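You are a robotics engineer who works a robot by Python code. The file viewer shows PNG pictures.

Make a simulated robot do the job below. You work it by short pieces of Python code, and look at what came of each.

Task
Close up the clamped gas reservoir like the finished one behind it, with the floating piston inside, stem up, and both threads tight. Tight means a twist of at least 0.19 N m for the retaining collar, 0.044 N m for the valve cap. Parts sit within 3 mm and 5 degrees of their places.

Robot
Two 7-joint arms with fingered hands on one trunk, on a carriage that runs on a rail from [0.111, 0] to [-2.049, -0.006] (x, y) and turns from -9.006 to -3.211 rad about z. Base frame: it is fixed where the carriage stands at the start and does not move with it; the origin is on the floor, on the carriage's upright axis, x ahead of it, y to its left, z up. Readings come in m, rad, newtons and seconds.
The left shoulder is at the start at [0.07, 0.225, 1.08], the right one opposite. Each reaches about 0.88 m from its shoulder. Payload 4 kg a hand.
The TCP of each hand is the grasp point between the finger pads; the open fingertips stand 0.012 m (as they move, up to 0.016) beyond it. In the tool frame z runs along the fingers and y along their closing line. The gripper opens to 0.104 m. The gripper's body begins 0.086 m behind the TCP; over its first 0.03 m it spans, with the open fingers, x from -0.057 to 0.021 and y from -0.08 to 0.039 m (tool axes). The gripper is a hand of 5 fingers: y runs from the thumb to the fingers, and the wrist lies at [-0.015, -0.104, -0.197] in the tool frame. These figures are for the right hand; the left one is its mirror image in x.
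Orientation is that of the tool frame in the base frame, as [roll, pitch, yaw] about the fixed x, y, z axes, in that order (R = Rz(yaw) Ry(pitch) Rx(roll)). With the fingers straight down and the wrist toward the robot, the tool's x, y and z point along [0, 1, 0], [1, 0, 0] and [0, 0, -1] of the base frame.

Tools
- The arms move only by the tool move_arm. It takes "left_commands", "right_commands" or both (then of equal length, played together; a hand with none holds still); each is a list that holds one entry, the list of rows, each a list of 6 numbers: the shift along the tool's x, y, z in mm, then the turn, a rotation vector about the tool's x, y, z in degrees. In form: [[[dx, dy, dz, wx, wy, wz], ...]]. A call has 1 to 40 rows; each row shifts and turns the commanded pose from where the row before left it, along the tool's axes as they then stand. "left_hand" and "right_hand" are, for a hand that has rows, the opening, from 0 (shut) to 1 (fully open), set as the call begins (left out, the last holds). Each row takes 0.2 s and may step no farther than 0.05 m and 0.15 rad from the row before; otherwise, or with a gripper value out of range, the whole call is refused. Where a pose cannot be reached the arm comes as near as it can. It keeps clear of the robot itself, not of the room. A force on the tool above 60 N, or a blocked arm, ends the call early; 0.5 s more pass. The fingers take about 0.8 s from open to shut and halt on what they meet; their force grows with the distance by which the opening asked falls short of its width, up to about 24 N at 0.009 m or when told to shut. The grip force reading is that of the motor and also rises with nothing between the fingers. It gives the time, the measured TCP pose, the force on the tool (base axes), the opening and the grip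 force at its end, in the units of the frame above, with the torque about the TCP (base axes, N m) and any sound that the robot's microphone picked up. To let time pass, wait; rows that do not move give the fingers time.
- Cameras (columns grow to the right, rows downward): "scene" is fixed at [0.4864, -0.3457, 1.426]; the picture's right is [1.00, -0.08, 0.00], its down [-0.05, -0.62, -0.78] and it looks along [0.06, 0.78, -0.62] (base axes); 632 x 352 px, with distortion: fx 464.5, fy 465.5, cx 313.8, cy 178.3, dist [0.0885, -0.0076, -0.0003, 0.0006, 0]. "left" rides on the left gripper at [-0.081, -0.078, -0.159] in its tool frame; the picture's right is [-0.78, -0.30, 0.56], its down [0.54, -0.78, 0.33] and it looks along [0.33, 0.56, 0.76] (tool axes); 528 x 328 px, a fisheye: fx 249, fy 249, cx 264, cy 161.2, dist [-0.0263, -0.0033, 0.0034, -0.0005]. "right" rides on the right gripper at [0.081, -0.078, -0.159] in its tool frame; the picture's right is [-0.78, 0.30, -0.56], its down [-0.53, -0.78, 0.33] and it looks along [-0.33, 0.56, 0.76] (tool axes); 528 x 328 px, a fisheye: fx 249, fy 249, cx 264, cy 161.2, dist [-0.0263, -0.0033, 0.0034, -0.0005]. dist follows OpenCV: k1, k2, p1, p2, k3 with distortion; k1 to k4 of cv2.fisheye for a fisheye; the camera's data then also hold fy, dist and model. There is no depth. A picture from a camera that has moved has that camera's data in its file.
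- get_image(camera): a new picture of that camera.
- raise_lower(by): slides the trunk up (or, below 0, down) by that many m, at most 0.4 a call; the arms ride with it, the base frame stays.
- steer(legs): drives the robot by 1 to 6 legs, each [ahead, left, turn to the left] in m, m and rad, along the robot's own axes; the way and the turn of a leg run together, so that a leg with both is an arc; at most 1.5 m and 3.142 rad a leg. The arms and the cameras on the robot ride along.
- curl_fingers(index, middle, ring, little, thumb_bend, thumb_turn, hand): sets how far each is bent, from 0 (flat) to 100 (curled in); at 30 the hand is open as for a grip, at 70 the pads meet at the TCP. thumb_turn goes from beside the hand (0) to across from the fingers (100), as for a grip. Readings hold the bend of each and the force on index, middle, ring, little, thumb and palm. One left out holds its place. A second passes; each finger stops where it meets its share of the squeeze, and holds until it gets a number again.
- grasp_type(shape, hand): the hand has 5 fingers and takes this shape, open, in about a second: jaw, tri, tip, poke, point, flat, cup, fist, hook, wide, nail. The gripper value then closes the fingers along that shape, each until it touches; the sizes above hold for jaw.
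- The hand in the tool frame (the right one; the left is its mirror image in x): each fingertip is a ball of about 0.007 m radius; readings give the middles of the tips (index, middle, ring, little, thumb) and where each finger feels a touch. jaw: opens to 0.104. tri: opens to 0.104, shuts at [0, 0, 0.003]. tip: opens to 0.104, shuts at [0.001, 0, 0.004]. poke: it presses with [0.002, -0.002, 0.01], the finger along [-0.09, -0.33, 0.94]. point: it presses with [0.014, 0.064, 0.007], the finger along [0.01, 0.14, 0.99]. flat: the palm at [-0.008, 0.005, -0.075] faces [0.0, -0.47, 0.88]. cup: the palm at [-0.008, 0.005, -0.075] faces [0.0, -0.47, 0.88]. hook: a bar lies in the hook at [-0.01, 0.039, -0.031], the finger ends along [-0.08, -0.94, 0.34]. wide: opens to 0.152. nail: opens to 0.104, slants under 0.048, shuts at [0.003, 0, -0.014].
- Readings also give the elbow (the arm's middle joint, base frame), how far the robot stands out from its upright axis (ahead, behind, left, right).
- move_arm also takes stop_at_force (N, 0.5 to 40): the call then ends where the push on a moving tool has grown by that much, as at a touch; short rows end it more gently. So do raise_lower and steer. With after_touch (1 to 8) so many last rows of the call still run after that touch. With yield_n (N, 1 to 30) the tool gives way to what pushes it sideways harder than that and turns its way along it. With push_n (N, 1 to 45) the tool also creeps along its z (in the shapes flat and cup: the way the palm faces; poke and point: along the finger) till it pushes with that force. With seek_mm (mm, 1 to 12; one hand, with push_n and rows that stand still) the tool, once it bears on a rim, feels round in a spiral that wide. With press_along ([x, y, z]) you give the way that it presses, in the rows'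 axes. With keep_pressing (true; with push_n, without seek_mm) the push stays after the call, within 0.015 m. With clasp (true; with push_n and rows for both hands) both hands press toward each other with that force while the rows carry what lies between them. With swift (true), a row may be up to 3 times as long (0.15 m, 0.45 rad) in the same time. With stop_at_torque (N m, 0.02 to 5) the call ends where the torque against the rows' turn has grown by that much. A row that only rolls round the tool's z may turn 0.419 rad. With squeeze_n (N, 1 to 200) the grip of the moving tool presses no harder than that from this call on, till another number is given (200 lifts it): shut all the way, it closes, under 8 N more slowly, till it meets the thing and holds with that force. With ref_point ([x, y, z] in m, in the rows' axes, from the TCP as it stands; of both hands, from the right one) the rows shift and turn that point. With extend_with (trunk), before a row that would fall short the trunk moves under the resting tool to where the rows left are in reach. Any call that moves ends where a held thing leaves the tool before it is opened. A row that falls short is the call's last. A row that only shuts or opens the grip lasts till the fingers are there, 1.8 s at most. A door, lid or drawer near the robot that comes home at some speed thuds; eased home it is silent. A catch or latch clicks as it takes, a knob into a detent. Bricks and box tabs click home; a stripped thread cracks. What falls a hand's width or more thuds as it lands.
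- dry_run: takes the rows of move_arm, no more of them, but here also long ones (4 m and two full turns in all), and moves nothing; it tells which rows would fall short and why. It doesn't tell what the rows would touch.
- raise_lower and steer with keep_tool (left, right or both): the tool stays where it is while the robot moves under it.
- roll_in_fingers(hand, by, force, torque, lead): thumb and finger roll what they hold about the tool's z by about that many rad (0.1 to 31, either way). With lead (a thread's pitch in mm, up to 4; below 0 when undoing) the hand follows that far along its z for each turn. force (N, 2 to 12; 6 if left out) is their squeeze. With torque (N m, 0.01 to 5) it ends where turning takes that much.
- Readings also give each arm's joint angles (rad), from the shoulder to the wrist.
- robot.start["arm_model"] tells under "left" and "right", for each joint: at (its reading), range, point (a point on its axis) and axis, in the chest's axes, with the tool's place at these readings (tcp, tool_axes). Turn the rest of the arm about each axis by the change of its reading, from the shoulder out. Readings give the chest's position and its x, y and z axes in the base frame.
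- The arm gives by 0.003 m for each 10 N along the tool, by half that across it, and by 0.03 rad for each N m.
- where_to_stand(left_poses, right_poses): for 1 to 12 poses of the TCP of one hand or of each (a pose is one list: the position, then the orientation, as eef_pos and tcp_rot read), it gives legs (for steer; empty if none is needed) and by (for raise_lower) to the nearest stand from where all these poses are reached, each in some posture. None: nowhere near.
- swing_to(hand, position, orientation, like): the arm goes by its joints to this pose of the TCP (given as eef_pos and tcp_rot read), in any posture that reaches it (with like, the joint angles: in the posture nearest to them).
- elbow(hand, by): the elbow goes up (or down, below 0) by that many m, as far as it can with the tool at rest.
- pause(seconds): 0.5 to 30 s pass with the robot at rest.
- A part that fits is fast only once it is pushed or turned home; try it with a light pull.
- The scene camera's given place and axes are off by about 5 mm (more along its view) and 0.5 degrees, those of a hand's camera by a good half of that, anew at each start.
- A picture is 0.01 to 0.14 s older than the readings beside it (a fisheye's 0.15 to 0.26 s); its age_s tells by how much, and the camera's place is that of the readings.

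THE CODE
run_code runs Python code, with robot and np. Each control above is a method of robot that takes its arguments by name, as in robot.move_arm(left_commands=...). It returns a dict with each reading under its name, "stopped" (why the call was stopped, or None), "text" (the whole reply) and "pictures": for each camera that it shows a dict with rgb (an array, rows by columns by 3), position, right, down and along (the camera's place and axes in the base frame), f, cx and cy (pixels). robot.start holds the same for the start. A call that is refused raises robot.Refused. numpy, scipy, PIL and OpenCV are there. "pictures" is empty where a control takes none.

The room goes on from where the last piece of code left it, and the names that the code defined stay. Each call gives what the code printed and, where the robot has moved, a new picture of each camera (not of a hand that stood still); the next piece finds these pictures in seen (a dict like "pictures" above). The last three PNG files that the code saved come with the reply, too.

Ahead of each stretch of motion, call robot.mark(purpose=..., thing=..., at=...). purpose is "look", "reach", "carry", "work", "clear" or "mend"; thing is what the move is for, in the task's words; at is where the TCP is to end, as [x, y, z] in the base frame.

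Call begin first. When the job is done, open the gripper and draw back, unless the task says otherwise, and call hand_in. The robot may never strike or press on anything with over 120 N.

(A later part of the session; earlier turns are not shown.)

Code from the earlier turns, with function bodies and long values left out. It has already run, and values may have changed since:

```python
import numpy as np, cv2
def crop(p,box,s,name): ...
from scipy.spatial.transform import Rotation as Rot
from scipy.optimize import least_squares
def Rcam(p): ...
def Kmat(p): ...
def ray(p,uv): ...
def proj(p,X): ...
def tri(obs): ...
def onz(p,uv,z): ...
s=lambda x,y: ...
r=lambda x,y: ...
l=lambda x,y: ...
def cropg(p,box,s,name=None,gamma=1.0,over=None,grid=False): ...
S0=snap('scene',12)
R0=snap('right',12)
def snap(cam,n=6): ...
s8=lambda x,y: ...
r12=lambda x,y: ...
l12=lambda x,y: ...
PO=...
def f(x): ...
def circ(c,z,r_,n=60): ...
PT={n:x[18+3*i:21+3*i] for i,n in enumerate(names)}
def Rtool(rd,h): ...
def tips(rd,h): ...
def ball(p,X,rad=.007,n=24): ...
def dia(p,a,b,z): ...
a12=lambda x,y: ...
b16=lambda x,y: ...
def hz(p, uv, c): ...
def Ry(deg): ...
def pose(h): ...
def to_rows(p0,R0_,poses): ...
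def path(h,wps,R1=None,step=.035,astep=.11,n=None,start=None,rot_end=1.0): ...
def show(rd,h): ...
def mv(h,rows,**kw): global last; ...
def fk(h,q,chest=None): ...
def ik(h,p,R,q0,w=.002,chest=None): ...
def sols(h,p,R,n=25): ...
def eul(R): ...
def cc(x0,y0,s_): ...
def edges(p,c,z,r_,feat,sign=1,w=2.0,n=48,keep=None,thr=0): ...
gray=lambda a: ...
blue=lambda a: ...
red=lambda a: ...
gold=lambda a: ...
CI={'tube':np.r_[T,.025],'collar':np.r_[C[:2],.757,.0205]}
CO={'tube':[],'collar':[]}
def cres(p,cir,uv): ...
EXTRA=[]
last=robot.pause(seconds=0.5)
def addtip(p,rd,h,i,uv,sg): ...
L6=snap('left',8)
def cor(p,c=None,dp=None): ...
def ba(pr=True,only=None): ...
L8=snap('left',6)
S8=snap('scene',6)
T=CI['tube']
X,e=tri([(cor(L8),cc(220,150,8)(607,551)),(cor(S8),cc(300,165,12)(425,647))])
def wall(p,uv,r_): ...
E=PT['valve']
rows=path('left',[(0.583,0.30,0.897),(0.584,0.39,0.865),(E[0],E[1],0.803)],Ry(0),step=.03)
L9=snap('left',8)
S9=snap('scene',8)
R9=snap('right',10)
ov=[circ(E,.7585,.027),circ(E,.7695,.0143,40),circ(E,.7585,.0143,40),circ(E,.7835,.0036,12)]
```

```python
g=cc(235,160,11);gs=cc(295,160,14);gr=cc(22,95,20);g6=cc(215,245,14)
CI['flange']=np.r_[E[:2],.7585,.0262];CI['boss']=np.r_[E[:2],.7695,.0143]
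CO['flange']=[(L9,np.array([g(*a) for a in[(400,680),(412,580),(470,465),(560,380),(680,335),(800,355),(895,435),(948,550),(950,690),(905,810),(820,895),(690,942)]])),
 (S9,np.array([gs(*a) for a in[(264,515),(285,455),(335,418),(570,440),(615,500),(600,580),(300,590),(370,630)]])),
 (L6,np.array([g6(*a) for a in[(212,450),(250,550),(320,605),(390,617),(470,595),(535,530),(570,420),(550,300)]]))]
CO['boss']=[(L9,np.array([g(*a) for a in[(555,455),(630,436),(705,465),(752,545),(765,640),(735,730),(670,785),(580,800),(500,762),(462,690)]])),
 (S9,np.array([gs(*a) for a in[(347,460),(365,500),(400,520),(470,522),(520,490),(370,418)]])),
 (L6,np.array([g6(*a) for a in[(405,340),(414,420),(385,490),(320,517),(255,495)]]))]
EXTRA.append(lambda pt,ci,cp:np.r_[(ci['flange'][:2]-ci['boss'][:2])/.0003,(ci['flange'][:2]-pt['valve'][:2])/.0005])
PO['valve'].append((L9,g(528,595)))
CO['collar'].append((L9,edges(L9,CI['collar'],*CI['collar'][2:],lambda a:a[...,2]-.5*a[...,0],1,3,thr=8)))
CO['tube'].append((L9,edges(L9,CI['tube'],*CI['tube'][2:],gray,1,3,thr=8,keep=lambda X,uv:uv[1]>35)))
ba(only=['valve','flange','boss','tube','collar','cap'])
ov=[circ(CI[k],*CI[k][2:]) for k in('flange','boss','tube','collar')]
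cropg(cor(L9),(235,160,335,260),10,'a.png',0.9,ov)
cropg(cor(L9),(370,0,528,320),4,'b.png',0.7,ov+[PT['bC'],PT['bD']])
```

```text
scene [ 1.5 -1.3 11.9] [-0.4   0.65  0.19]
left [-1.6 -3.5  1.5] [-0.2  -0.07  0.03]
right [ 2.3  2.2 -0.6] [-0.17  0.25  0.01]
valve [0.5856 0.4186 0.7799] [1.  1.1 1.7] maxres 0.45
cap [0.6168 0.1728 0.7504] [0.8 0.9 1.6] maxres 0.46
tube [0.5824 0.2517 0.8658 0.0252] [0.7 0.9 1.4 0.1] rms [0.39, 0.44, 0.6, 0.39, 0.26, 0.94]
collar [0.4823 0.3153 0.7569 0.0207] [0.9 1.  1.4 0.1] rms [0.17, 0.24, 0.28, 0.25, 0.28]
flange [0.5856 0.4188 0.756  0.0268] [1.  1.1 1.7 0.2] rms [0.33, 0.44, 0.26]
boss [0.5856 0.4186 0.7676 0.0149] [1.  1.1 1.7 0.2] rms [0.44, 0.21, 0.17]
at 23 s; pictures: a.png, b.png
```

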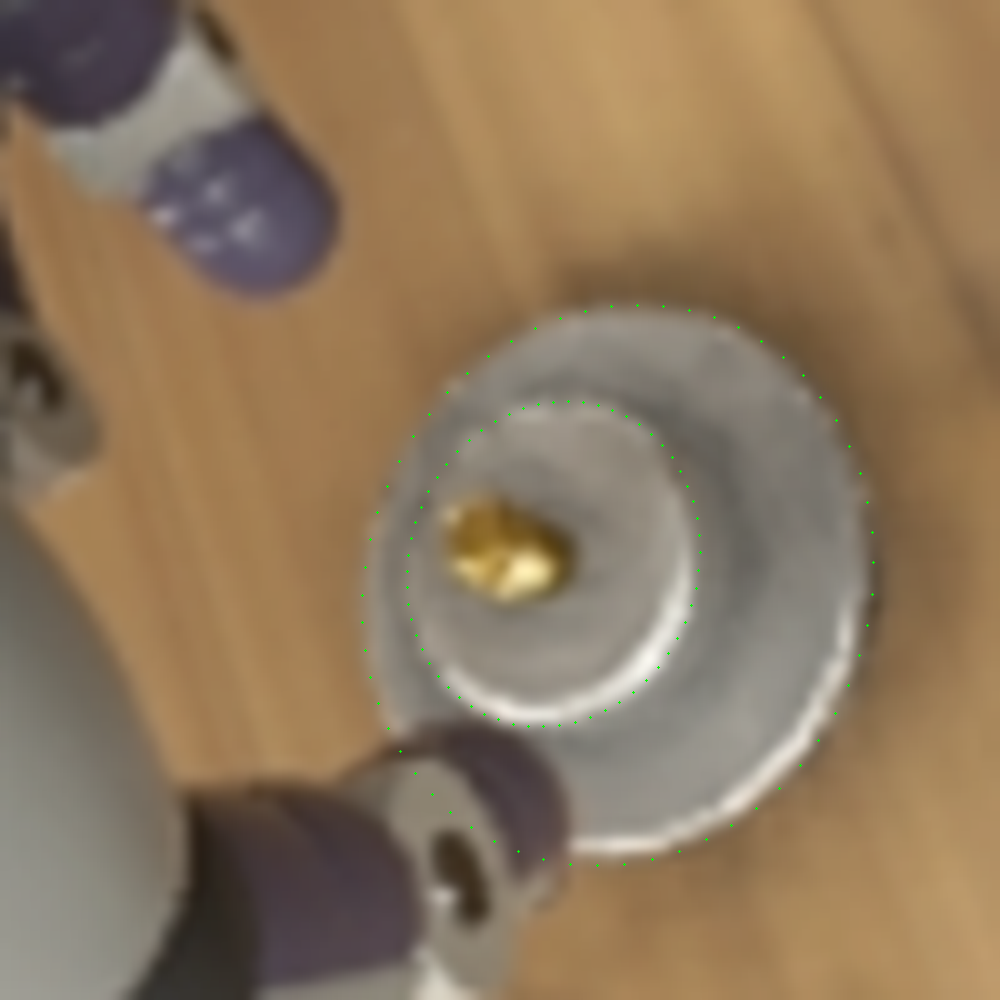

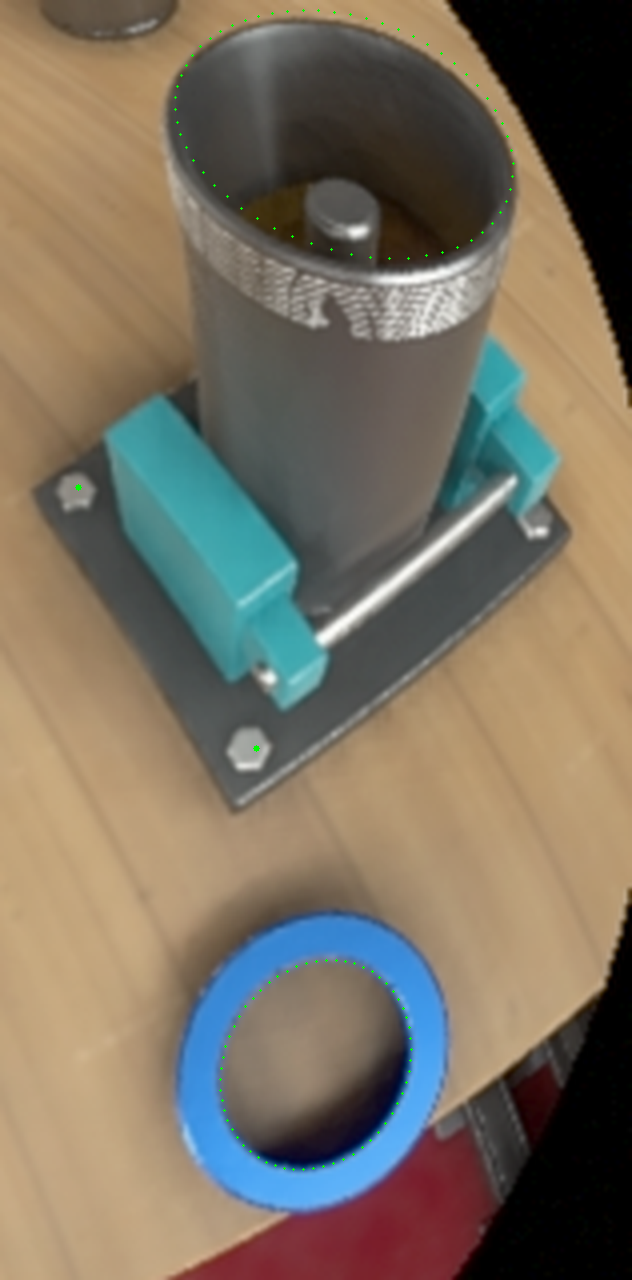

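```python
CO['tube'].pop();g4=cc(370,0,4)
PO['bC'].append((L9,g4(249,749)));PO['bD'].append((L9,g4(75,492)))
ba(only=['valve','flange','boss','tube','collar','cap'])
E=CI['flange']
p0,R_=pose('left');pt_=np.r_[E[:2],E[2]+.0135]
mv('left',path('left',[pt_],Ry(0),step=.008),stop_at_force=3,left_hand=0.35)
if last['stopped'] is None and max(last['left_finger forces'])<.5:
    mv('left',[[0]*6],left_hand=0.0,squeeze_n=10)
print(last['left_fingertips'],last.get('left_touch'))
L10=snap('left',6);S10=snap('scene',6);rd10=last
ov=[circ(CI[k],*CI[k][2:]) for k in('flange','boss')]
cropg(cor(L10),(225,155,335,265),10,'a.png',0.9,ov)
cropg(cor(S10),(295,160,365,230),14,'b.png',0.9,ov)
```

```text
scene [ 1.8 -1.1 11.7] [-0.37  0.64  0.26]
left [-1.5 -3.1  1.4] [-0.08 -0.09  0.08]
right [ 2.4  2.  -0.5] [-0.19  0.23  0.02]
valve [0.5856 0.4183 0.7804] [1.  1.1 1.7] maxres 0.42
cap [0.6169 0.1729 0.7504] [0.8 0.9 1.5] maxres 0.47
tube [0.5825 0.2518 0.8659 0.025 ] [0.7 0.9 1.4 0.2] rms [0.4, 0.46, 0.6, 0.34, 0.23]
collar [0.4822 0.3155 0.7572 0.0206] [0.9 1.  1.5 0.1] rms [0.16, 0.22, 0.29, 0.17, 0.21]
flange [0.5856 0.4184 0.7568 0.0268] [0.9 1.1 1.7 0.2] rms [0.32, 0.44, 0.24]
boss [0.5856 0.4182 0.7683 0.0149] [0.9 1.1 1.7 0.2] rms [0.45, 0.21, 0.19]
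left t 25.0 stopped None pos [0.5844, 0.4185, 0.7693] yaw -0.2 zaxis [-0.002  0.006 -1.   ] F [0.9, 0.7, 0.1] Tq [0.05, -0.01, 0.03] open 0.0383 ff [0.1, 0.0, 0.1, 0.0, 0.1, 0.1]
left t 26.2 stopped None pos [0.5843, 0.4184, 0.7698] yaw -0.2 zaxis [-0.002  0.006 -1.   ] F [-0.6, 0.2, 0.6] Tq [0.01, 0.06, 0.02] open 0.0295 ff [3.7, 0.0, 0.0, 0.0, 4.1, 0.0]
[[-0.001, 0.0193, 0.0029], [0.008, -0.0028, -0.0501], [0.0254, -0.0073, -0.058], [0.0361, -0.0083, -0.0637], [0.0008, -0.0204, 0.0022]] [[-0.0002, 0.014, 0.0048], None, None, None, [-0.0003, -0.0159, 0.0055]]
at 26 s; pictures: scene, left, a.png, b.png
```

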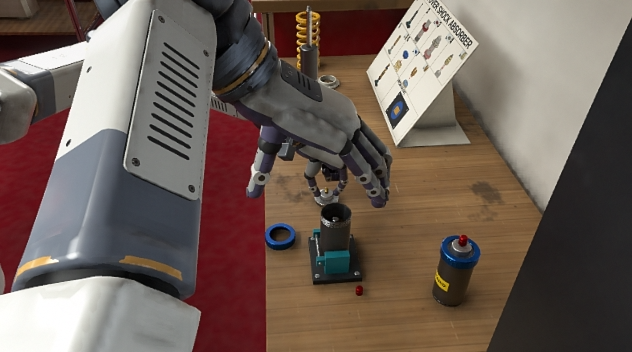

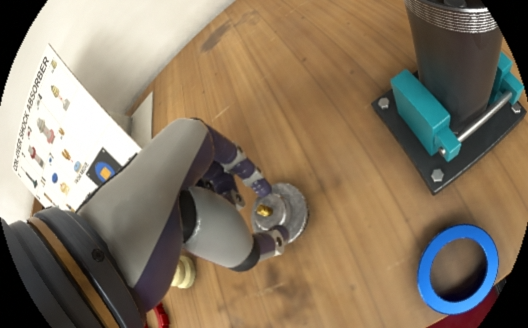

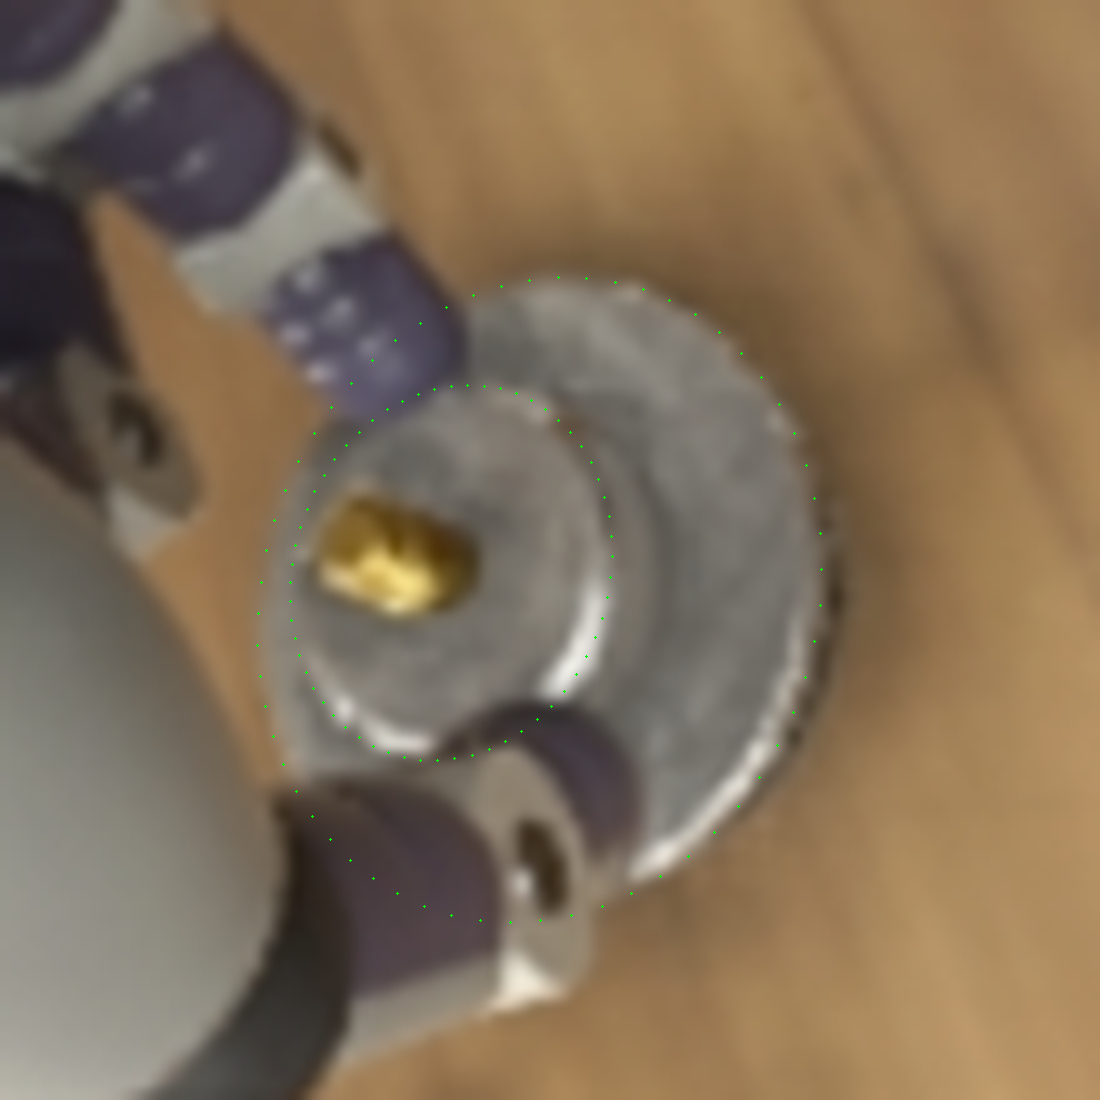

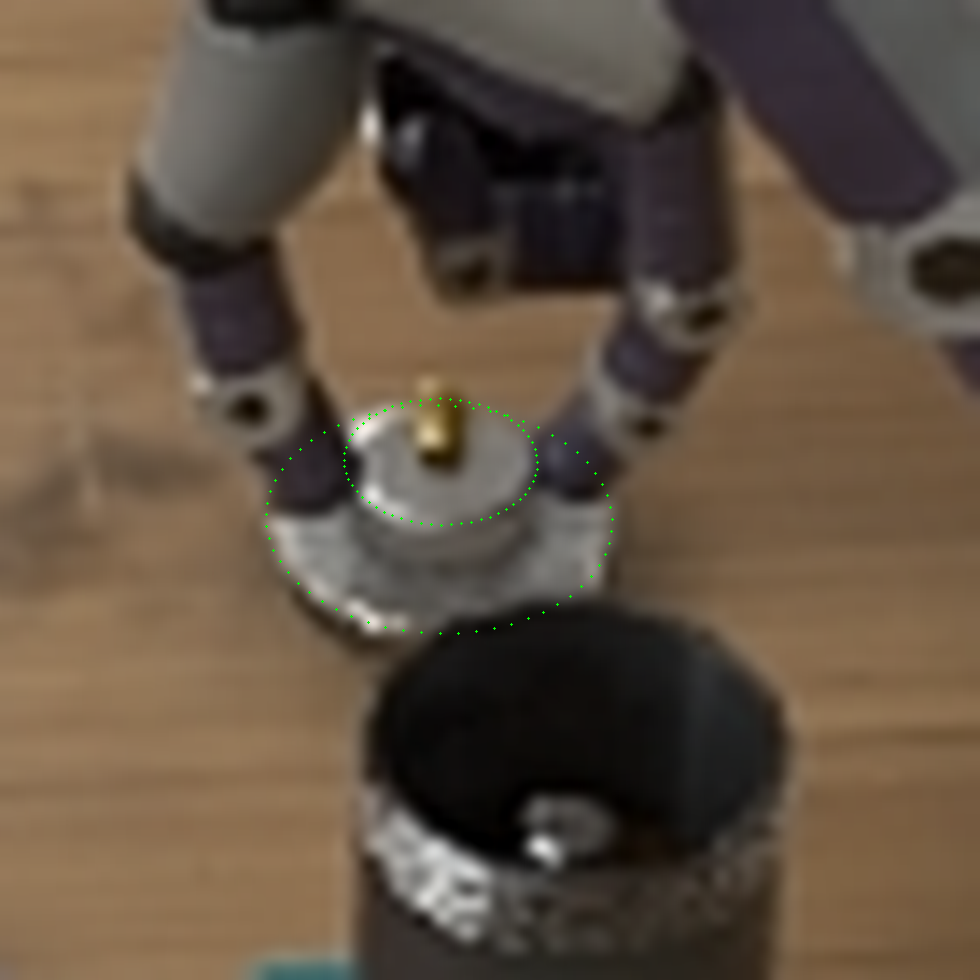

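```python
T=CI['tube']
robot.mark(purpose='carry',thing='end cap with the valve',at=[float(T[0]),float(T[1]),0.882])
rows=path('left',[(0.5843,0.414,.82),(0.584,0.385,.885),(0.583,0.32,.912),(T[0]-.0008,T[1]+.0005,.904)],Ry(0),step=.028)
mv('left',rows+[[0]*6]);print(last['left_fingertips'],last.get('left_touch'),last['left_joint angles'])
L11=snap('left',8);S11=snap('scene',8);rd11=last
p0,R_=pose('left');c=p0+[.001,0,0]
ov=[circ(c,p0[2]-.0015,.0149,40),circ(c,p0[2]-.013,.0268),circ(T,T[2],.0245)]
cropg(cor(L11),(230,160,350,280),9,'a.png',0.7,ov)
cropg(cor(S11),(300,160,380,245),12,'b.png',0.7,ov)
```

```text
left t 27.2 stopped stopped in row 3 (left hand): the held thing left the tool; the commanded pose is now the measured one pos [0.5856, 0.4169, 0.7917] yaw -0.2 zaxis [-0.002  0.004 -1.   ] F [-0.1, -0.5, 0.2] Tq [-0.02, 0.03, 0.0] open 0.0121 ff [0.0, 0.0, 0.0, 0.0, 0.0, 0.0]
[[-0.0009, 0.0151, 0.0042], [0.0082, -0.0042, -0.0481], [0.0247, -0.0069, -0.0568], [0.0359, -0.0077, -0.0618], [0.0, -0.0154, 0.0029]] None [1.073, 1.25, -1.218, 1.684, 1.089, -0.89, 0.538]
at 28 s; pictures: scene, left, a.png, b.png
```

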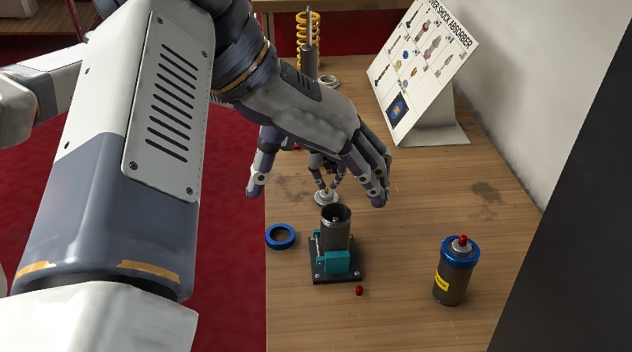

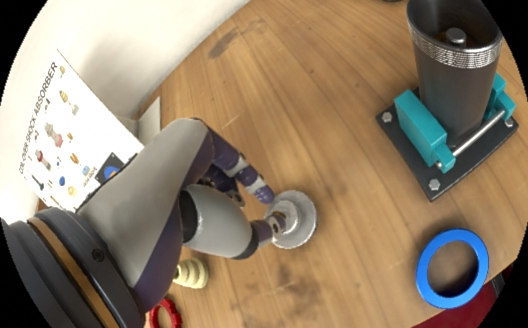

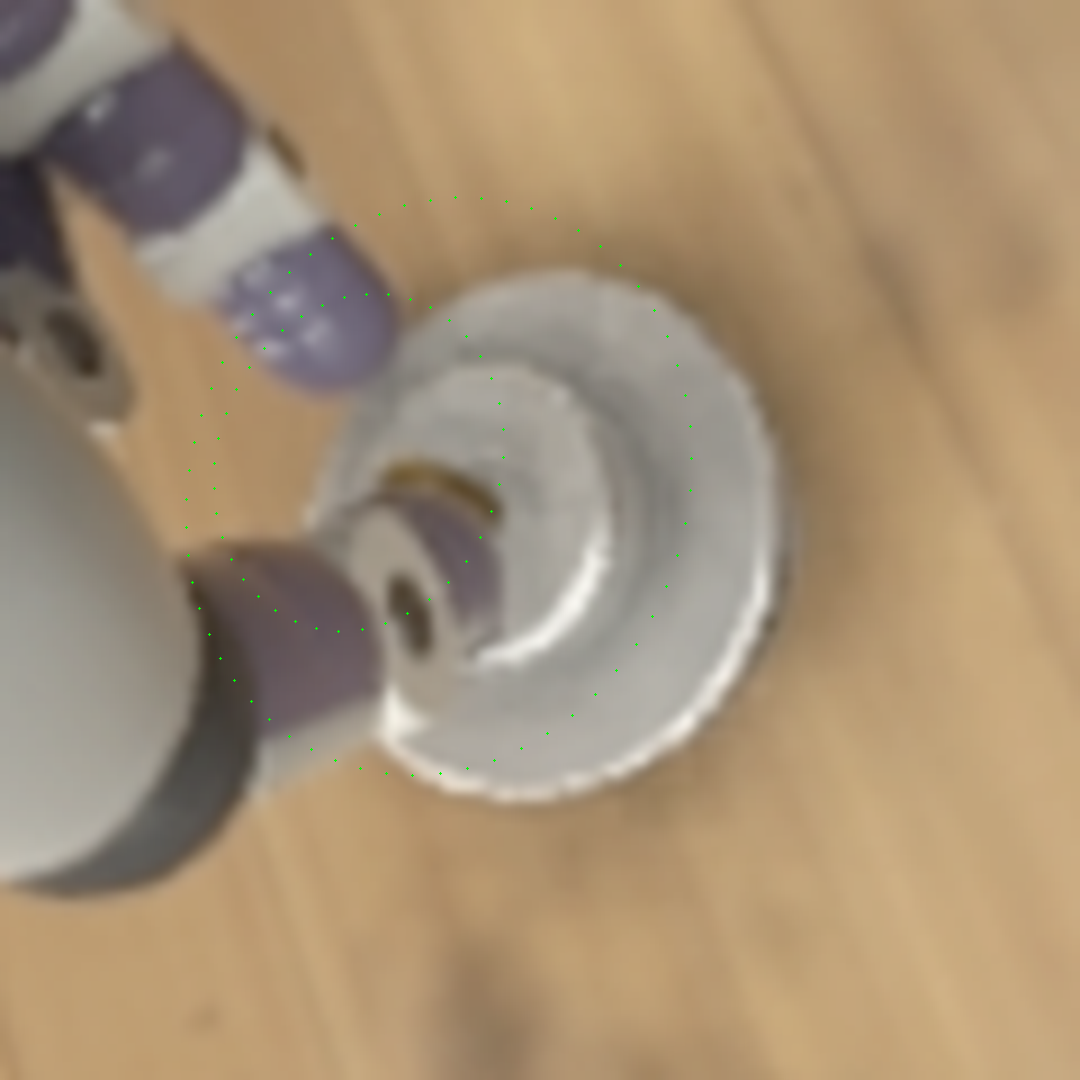

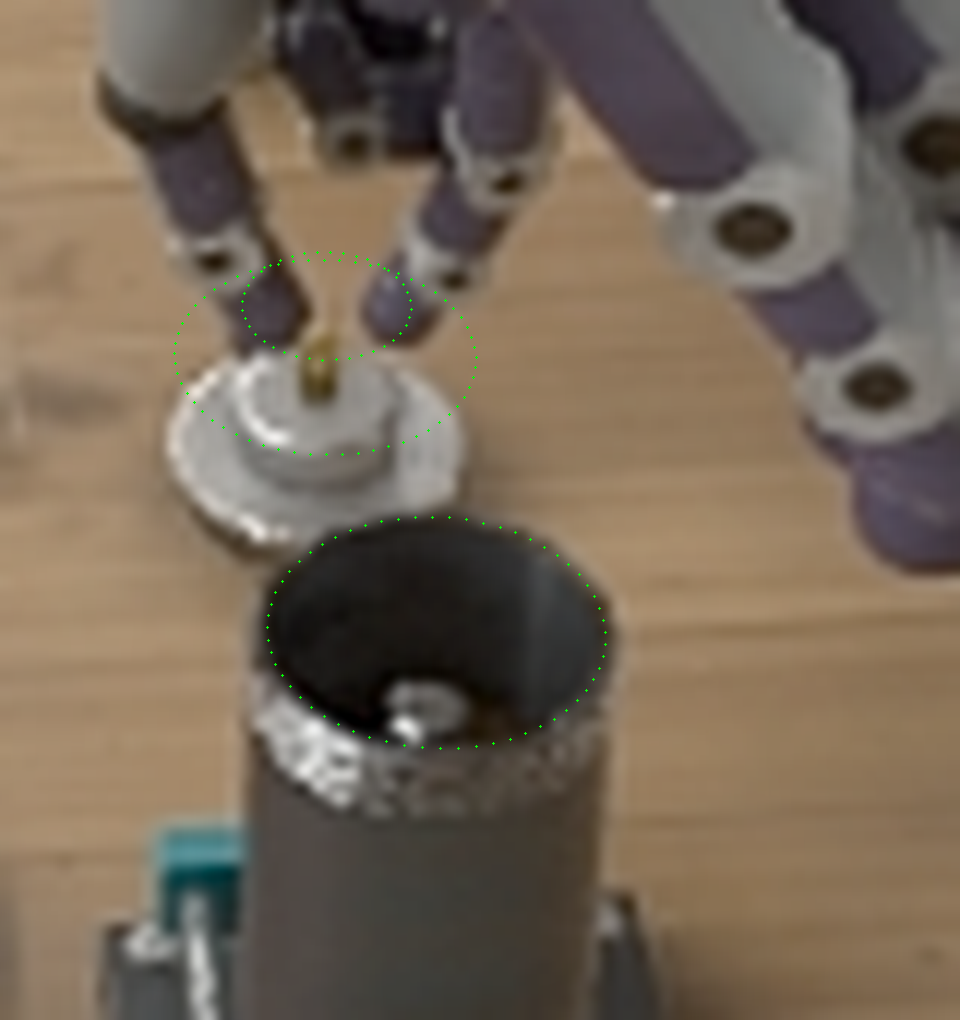

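```python
g=cc(230,160,9)
p=cor(L11);ee=np.array([g(*a) for a in[(310,515),(360,395),(460,305),(560,268),(660,298),(740,380),(778,500),(760,630),(690,735),(530,800),(430,775)]])
o=least_squares(lambda c:cres(p,np.r_[c,E[2],E[3]],ee),E[:2]);print(o.x,E)
robot.mark(purpose='mend',thing='end cap with the valve',at=[float(E[0]),float(E[1]),0.758])
rows=[[0]*6]+path('left',[np.r_[E[0]-.0005,E[1],.7585]],Ry(0),step=.008)
mv('left',rows,stop_at_force=3,left_hand=0.65)
print(last['left_fingertips'])
if last['stopped'] is None and max(last['left_finger forces'])<.5:
    mv('left',[[0]*6,[0]*6,[0]*6],left_hand=0.0,squeeze_n=8)
print(last['left_fingertips'],last.get('left_touch'))
L10=snap('left',6);S10=snap('scene',6);rd10=last
ov=[circ(CI[k],*CI[k][2:]) for k in('flange','boss')]
cropg(cor(L10),(215,150,335,270),9,'a.png',0.9,ov)
cropg(cor(S10),(295,160,365,230),14,'b.png',0.9,ov)
```

```text
[0.58523081 0.41833029] [0.58559892 0.41837546 0.75677681 0.02681236]
left t 30.3 stopped None pos [0.585, 0.4185, 0.7574] yaw -0.2 zaxis [-0.002  0.006 -1.   ] F [-0.2, 0.4, 0.2] Tq [0.0, -0.01, -0.01] open 0.0659 ff [0.0, 0.0, 0.0, 0.0, 0.0, 0.0]
[[-0.0001, 0.0408, 0.0038], [0.0081, -0.0027, -0.0467], [0.0247, -0.0069, -0.0568], [0.0359, -0.0077, -0.0618], [0.0006, -0.0421, 0.0028]]
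left t 32.2 stopped None pos [0.585, 0.4183, 0.7575] yaw -0.2 zaxis [-0.002  0.006 -1.   ] F [1.1, 0.3, 0.0] Tq [-0.01, -0.01, -0.01] open 0.0473 ff [7.8, 0.0, 0.0, 0.0, 7.5, 0.0]
[[0.0002, 0.0303, 0.004], [0.009, -0.0029, -0.0558], [0.0252, -0.0058, -0.0628], [0.0361, -0.0067, -0.0685], [-0.0001, -0.0333, 0.0025]] [[0.0001, 0.0263, 0.0044], None, None, None, [0.0011, -0.0271, 0.0031]]
at 32 s; pictures: scene, left, a.png, b.png
```

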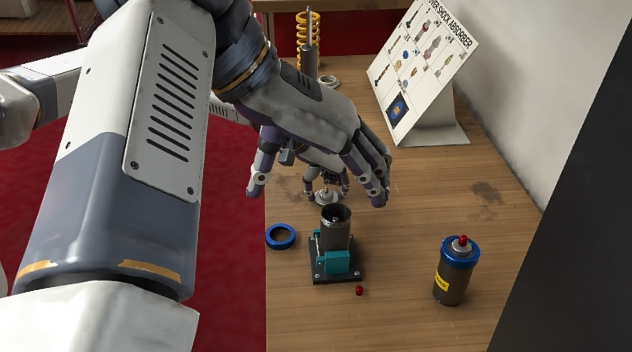

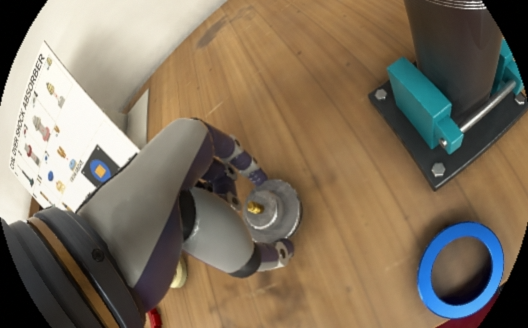

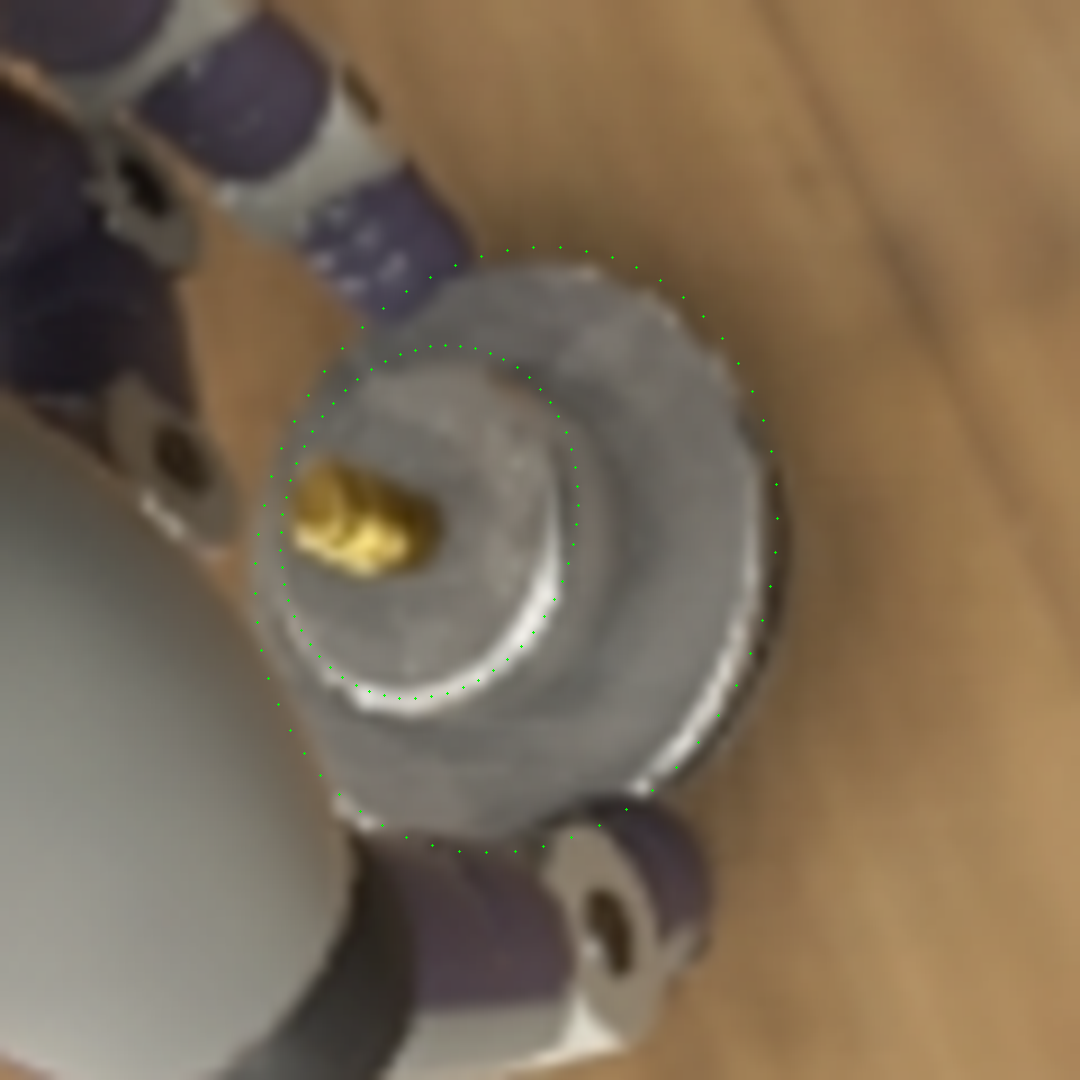

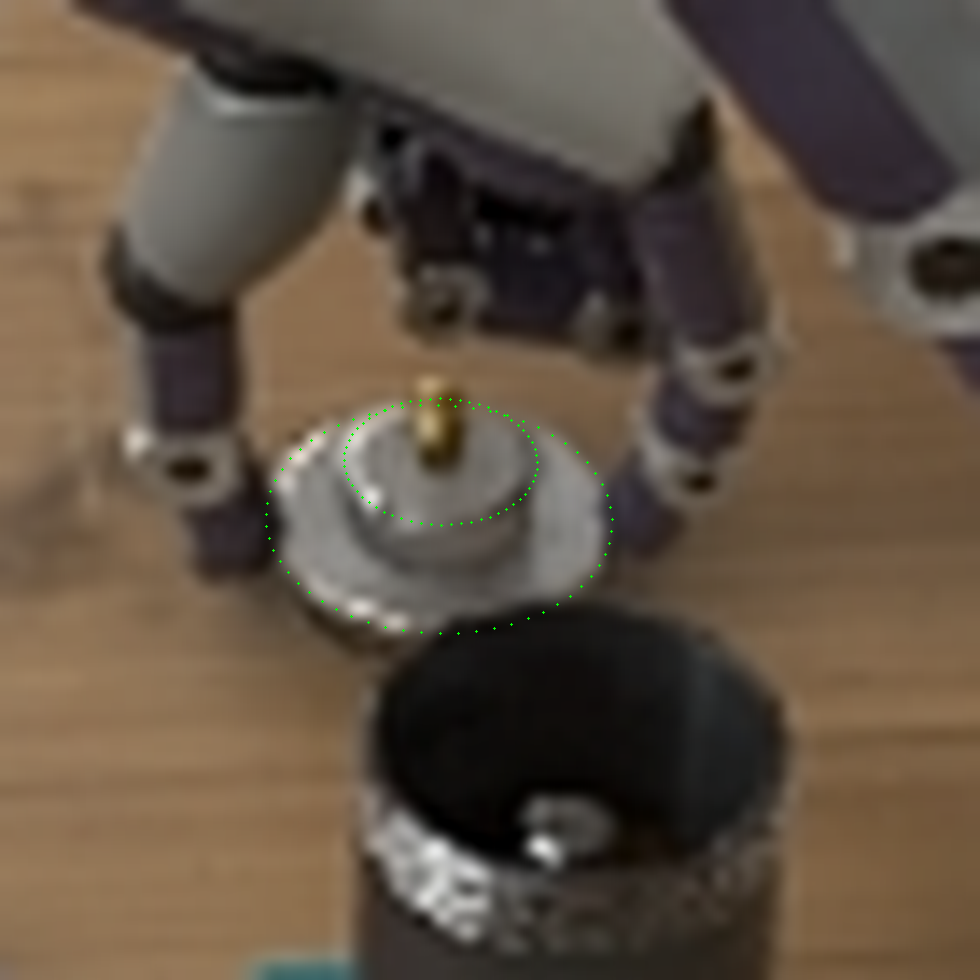

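```python
robot.mark(purpose='carry',thing='end cap with the valve',at=[float(T[0]),float(T[1]),0.870])
p0,R_=pose('left')
pre=[[0,0,-5,0,0,0],[0,0,-9,0,0,0]];pa=p0+R_@[0,0,-.014]
rows=pre+path('left',[(0.585,0.412,.82),(0.584,0.385,.875),(0.583,0.32,.902),(T[0],T[1]+.0003,.893)],Ry(0),step=.026,start=(pa,R_))
mv('left',rows+[[0]*6]);print(last['left_fingertips'],last.get('left_touch'),last['left_joint angles'])
L11=snap('left',8);S11=snap('scene',8);rd11=last
p0,R_=pose('left');c=p0+[0,0,0]
ov=[circ(c,p0[2]+.0108,.0149,40),circ(c,p0[2]-.0007,.0268),circ(T,T[2],.0245)]
cropg(cor(L11),(225,155,345,275),9,'a.png',0.7,ov)
cropg(cor(S11),(300,160,380,245),12,'b.png',0.7,ov)
```

```text
left t 35.9 stopped None pos [0.5823, 0.2527, 0.8934] yaw 0.3 zaxis [-0.003 -0.004 -1.   ] F [0.0, 0.1, -1.4] Tq [0.02, -0.04, 0.01] open 0.038 ff [6.6, 0.0, 0.0, 0.1, 7.0, 0.0]
[[-0.0014, 0.0253, 0.0051], [0.009, -0.0018, -0.0583], [0.0254, -0.0059, -0.0649], [0.0368, -0.0054, -0.0701], [0.0004, -0.0295, 0.0032]] [[-0.001, 0.0209, 0.0049], None, None, None, [0.0029, -0.0316, 0.0114]] [1.285, 0.99, -1.176, 1.922, 0.976, -1.356, 0.902]
at 36 s; pictures: scene, left, a.png, b.png
```

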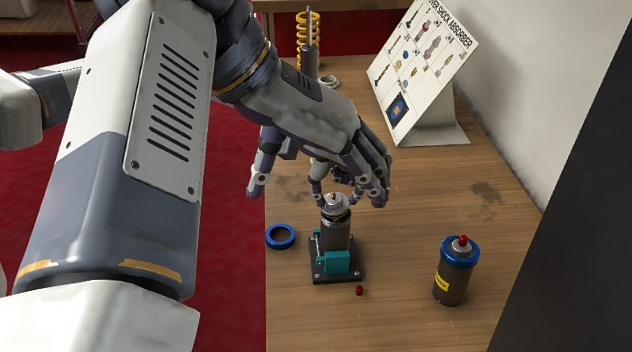

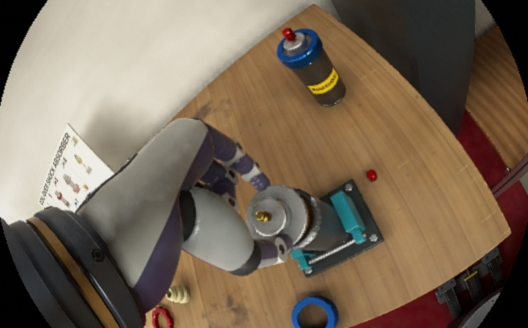

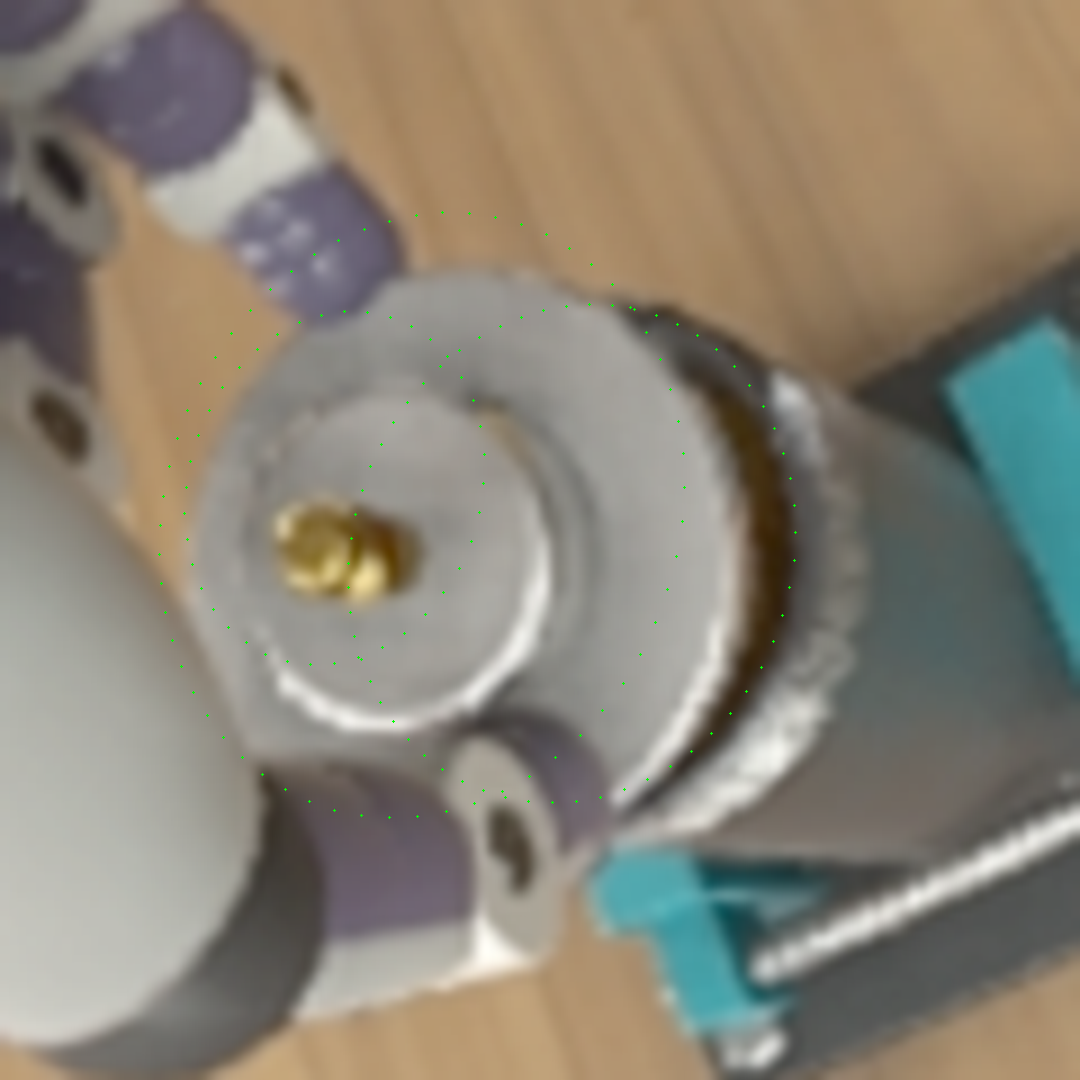

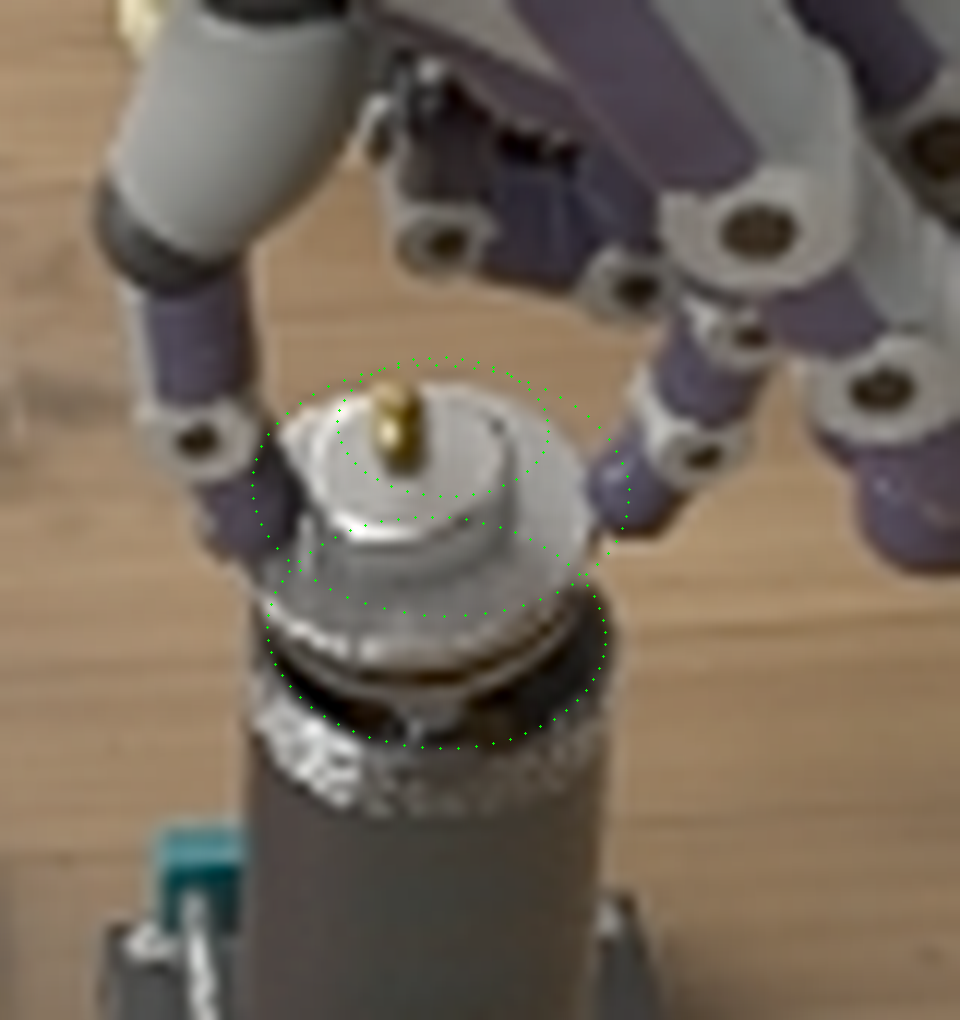

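```python
g=cc(225,155,9);gs=cc(300,160,12)
def circn(c,n_,h,r_,n=360):
    a=np.cross([0,1,0],n_);a/=np.linalg.norm(a);b=np.cross(n_,a);t=np.linspace(0,2*np.pi,n,endpoint=False)
    return c+h*n_+r_*(np.outer(np.cos(t),a)+np.outer(np.sin(t),b))
def dcurve(p,X,uv):
    q=proj(p,X);out=[]
    for u in uv:
        i=np.argmin(((q-u)**2).sum(1));t=q[(i+1)%len(q)]-q[i-1];t/=np.linalg.norm(t);d=u-q[i];out.append(d[0]*t[1]-d[1]*t[0])
    return np.array(out)
pL=cor(L11);pS=cor(S11)
ee=np.array([g(*a) for a in[(650,310),(720,345),(775,410),(797,500),(793,590),(770,660),(735,730),(690,785)]])
print('rim resid in L11',cres(pL,np.r_[T[:3],.0245],ee).round(1))
obsE=[(pL,0,.0268,[g(*a) for a in[(190,560),(215,450),(290,345),(420,277),(510,272),(600,305),(680,380),(735,490),(745,590),(718,700),(650,785)]]),
(pL,.0115,.0149,[g(*a) for a in[(265,455),(320,408),(410,392),(490,420),(543,510),(550,600),(510,685),(430,728),(350,728),(283,692)]]),
(pS,0,.0268,[gs(*a) for a in[(280,430),(320,403),(440,382),(520,405),(578,465),(590,530),(560,595),(480,650),(400,668),(320,655),(270,610)]]),
(pS,.0115,.0149,[gs(*a) for a in[(310,470),(335,520),(390,543),(460,528),(510,480),(503,430),(330,420)]])]
def fe(x):
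    n_=np.r_[x[3:5],1];n_/=np.linalg.norm(n_)
    return np.concatenate([dcurve(p,circn(x[:3],n_,h,r_),np.array(uv)) for p,h,r_,uv in obsE]+[proj(pL,x[:3]+.0236*n_)-g(315,548),proj(pS,x[:3]+.0236*n_)-gs(396,400)])
o=least_squares(fe,[.578,.252,.886,0,0],x_scale=[.001]*3+[.05]*2,diff_step=None);print(o.x,np.degrees(o.x[3:]),np.sqrt((o.fun**2).mean()))
cE=o.x[:3];nE=np.r_[o.x[3:5],1];nE/=np.linalg.norm(nE)
ov=[circn(cE,nE,0,.0268,60),circn(cE,nE,.0115,.0149,40),circn(cE,nE,-.012,.0238,60),circ(T,T[2],.0245)]
cropg(pL,(225,155,345,275),9,'a.png',0.7,ov);cropg(pS,(310,180,365,235),18,'b.png',0.7,ov)
```

```text
rim resid in L11 [-0.3 -0.6 -0.9 -0.4 -0.5 -0.6 -1.7 -3. ]
[ 0.57817078  0.25382095  0.88590047 -0.12459796 -0.06792306] [-7.13893717 -3.8917046 ] 0.46743121092261664
at 36 s; pictures: a.png, b.png
```

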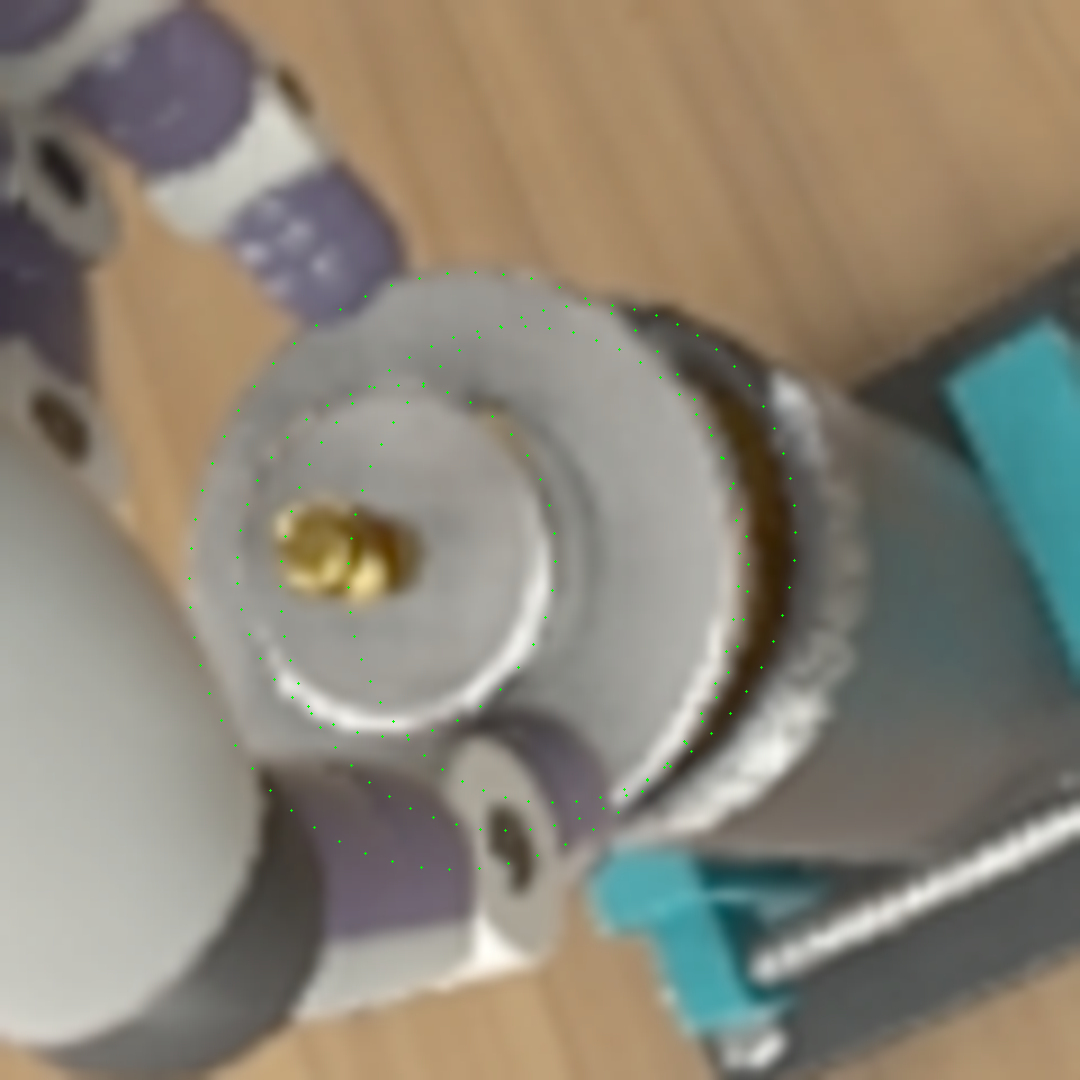

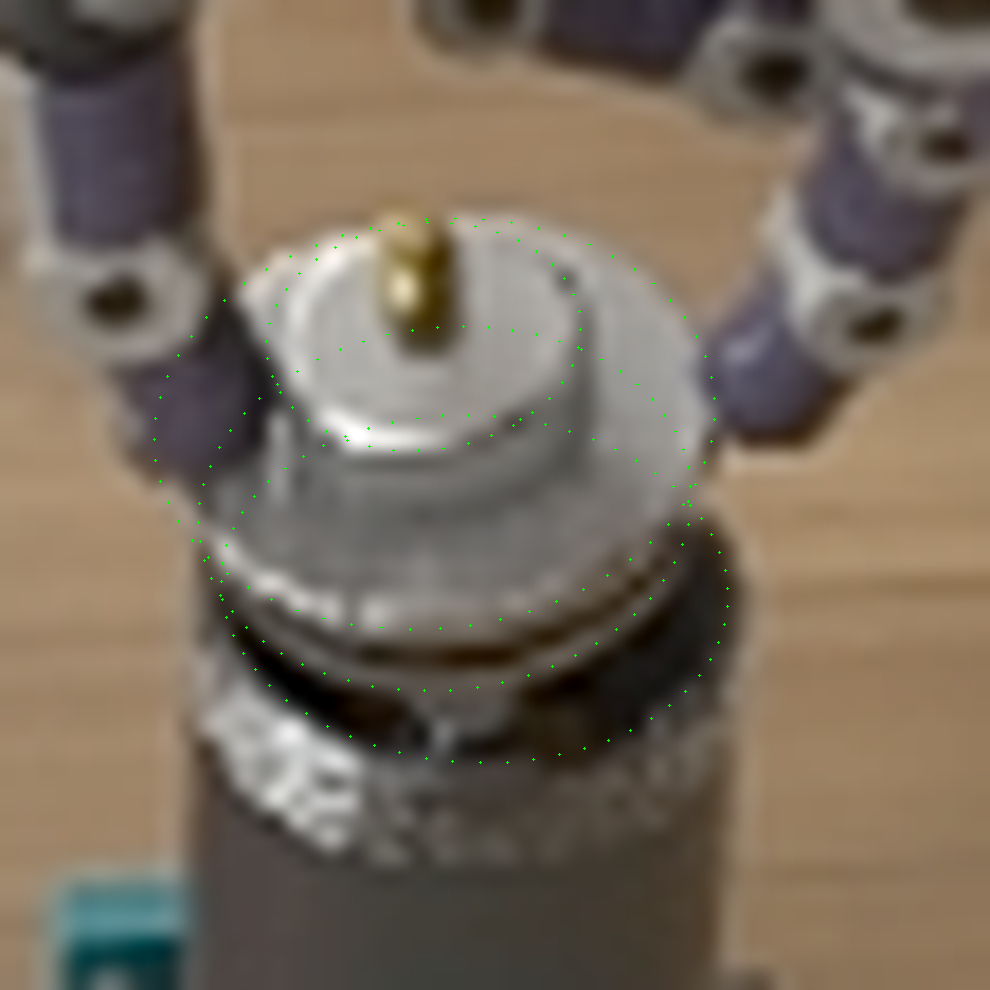

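```python
p0,R_=pose('left')
ax=np.cross(nE,[0,0,1.]);Rc=Rot.from_rotvec(ax/np.linalg.norm(ax)*np.arccos(nE[2]))
poses=[]
cT=np.r_[T[0]-.0004,T[1],.8845]
for k in (1/3,2/3,1):
    Rk=Rot.from_rotvec(Rc.as_rotvec()*k).as_matrix();ck=cE+(cT-cE)*k
    poses.append((ck+Rk@(p0-cE),Rk@R_))
for dz in np.arange(1,8)*.0027: poses.append((poses[2][0]-[0,0,dz],poses[2][1]))
rows=to_rows(p0,R_,poses);print(np.round(rows,1))
mv('left',rows,stop_at_force=3);print(last['left_fingertips'],last.get('left_touch'),'planned end',poses[-1][0])
L12=snap('left',8);S12=snap('scene',8);rd12=last
ov=[circ(T,T[2]+.0135,.0149,40),circ(T,T[2]+.002,.0268)]
cropg(cor(L12),(225,155,345,275),9,'a.png',0.7,ov);cropg(cor(S12),(305,180,370,240),16,'b.png',0.7,ov)
```

```text
[[-0.5  1.6  0.6  2.4 -1.3 -0. ]
 [-0.5  1.6  0.6  2.4 -1.3 -0. ]
 [-0.5  1.6  0.5  2.4 -1.3 -0. ]
 [ 0.2  0.3  2.7  0.   0.   0. ]
 [ 0.2  0.3  2.7  0.   0.   0. ]
 [ 0.2  0.3  2.7  0.   0.   0. ]
 [ 0.2  0.3  2.7  0.   0.   0. ]
 [ 0.2  0.3  2.7  0.   0.   0. ]
 [ 0.2  0.3  2.7  0.   0.   0. ]
 [ 0.2  0.3  2.7  0.   0.   0. ]]
left t 38.7 stopped stopped in row 10 (left hand): the force on the tool changed by as much as was asked; the commanded pose now lies on the row's line, as far along as the tool got pos [0.5885, 0.2526, 0.8753] yaw 0.1 zaxis [-0.116 -0.072 -0.991] F [2.2, -0.3, 0.1] Tq [0.0, -0.14, 0.0] open 0.0372 ff [7.8, 0.1, 0.0, 0.1, 6.7, 0.1]
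[[0.0017, 0.023, 0.004], [0.009, -0.0018, -0.0583], [0.0254, -0.0059, -0.0649], [0.0368, -0.0054, -0.0701], [0.0, -0.0284, 0.0032]] [[0.001, 0.0202, 0.0059], None, None, None, [0.0012, -0.023, 0.003]] planned end [0.5871031  0.251164   0.87259113]
at 39 s; pictures: scene, left, a.png, b.png
```

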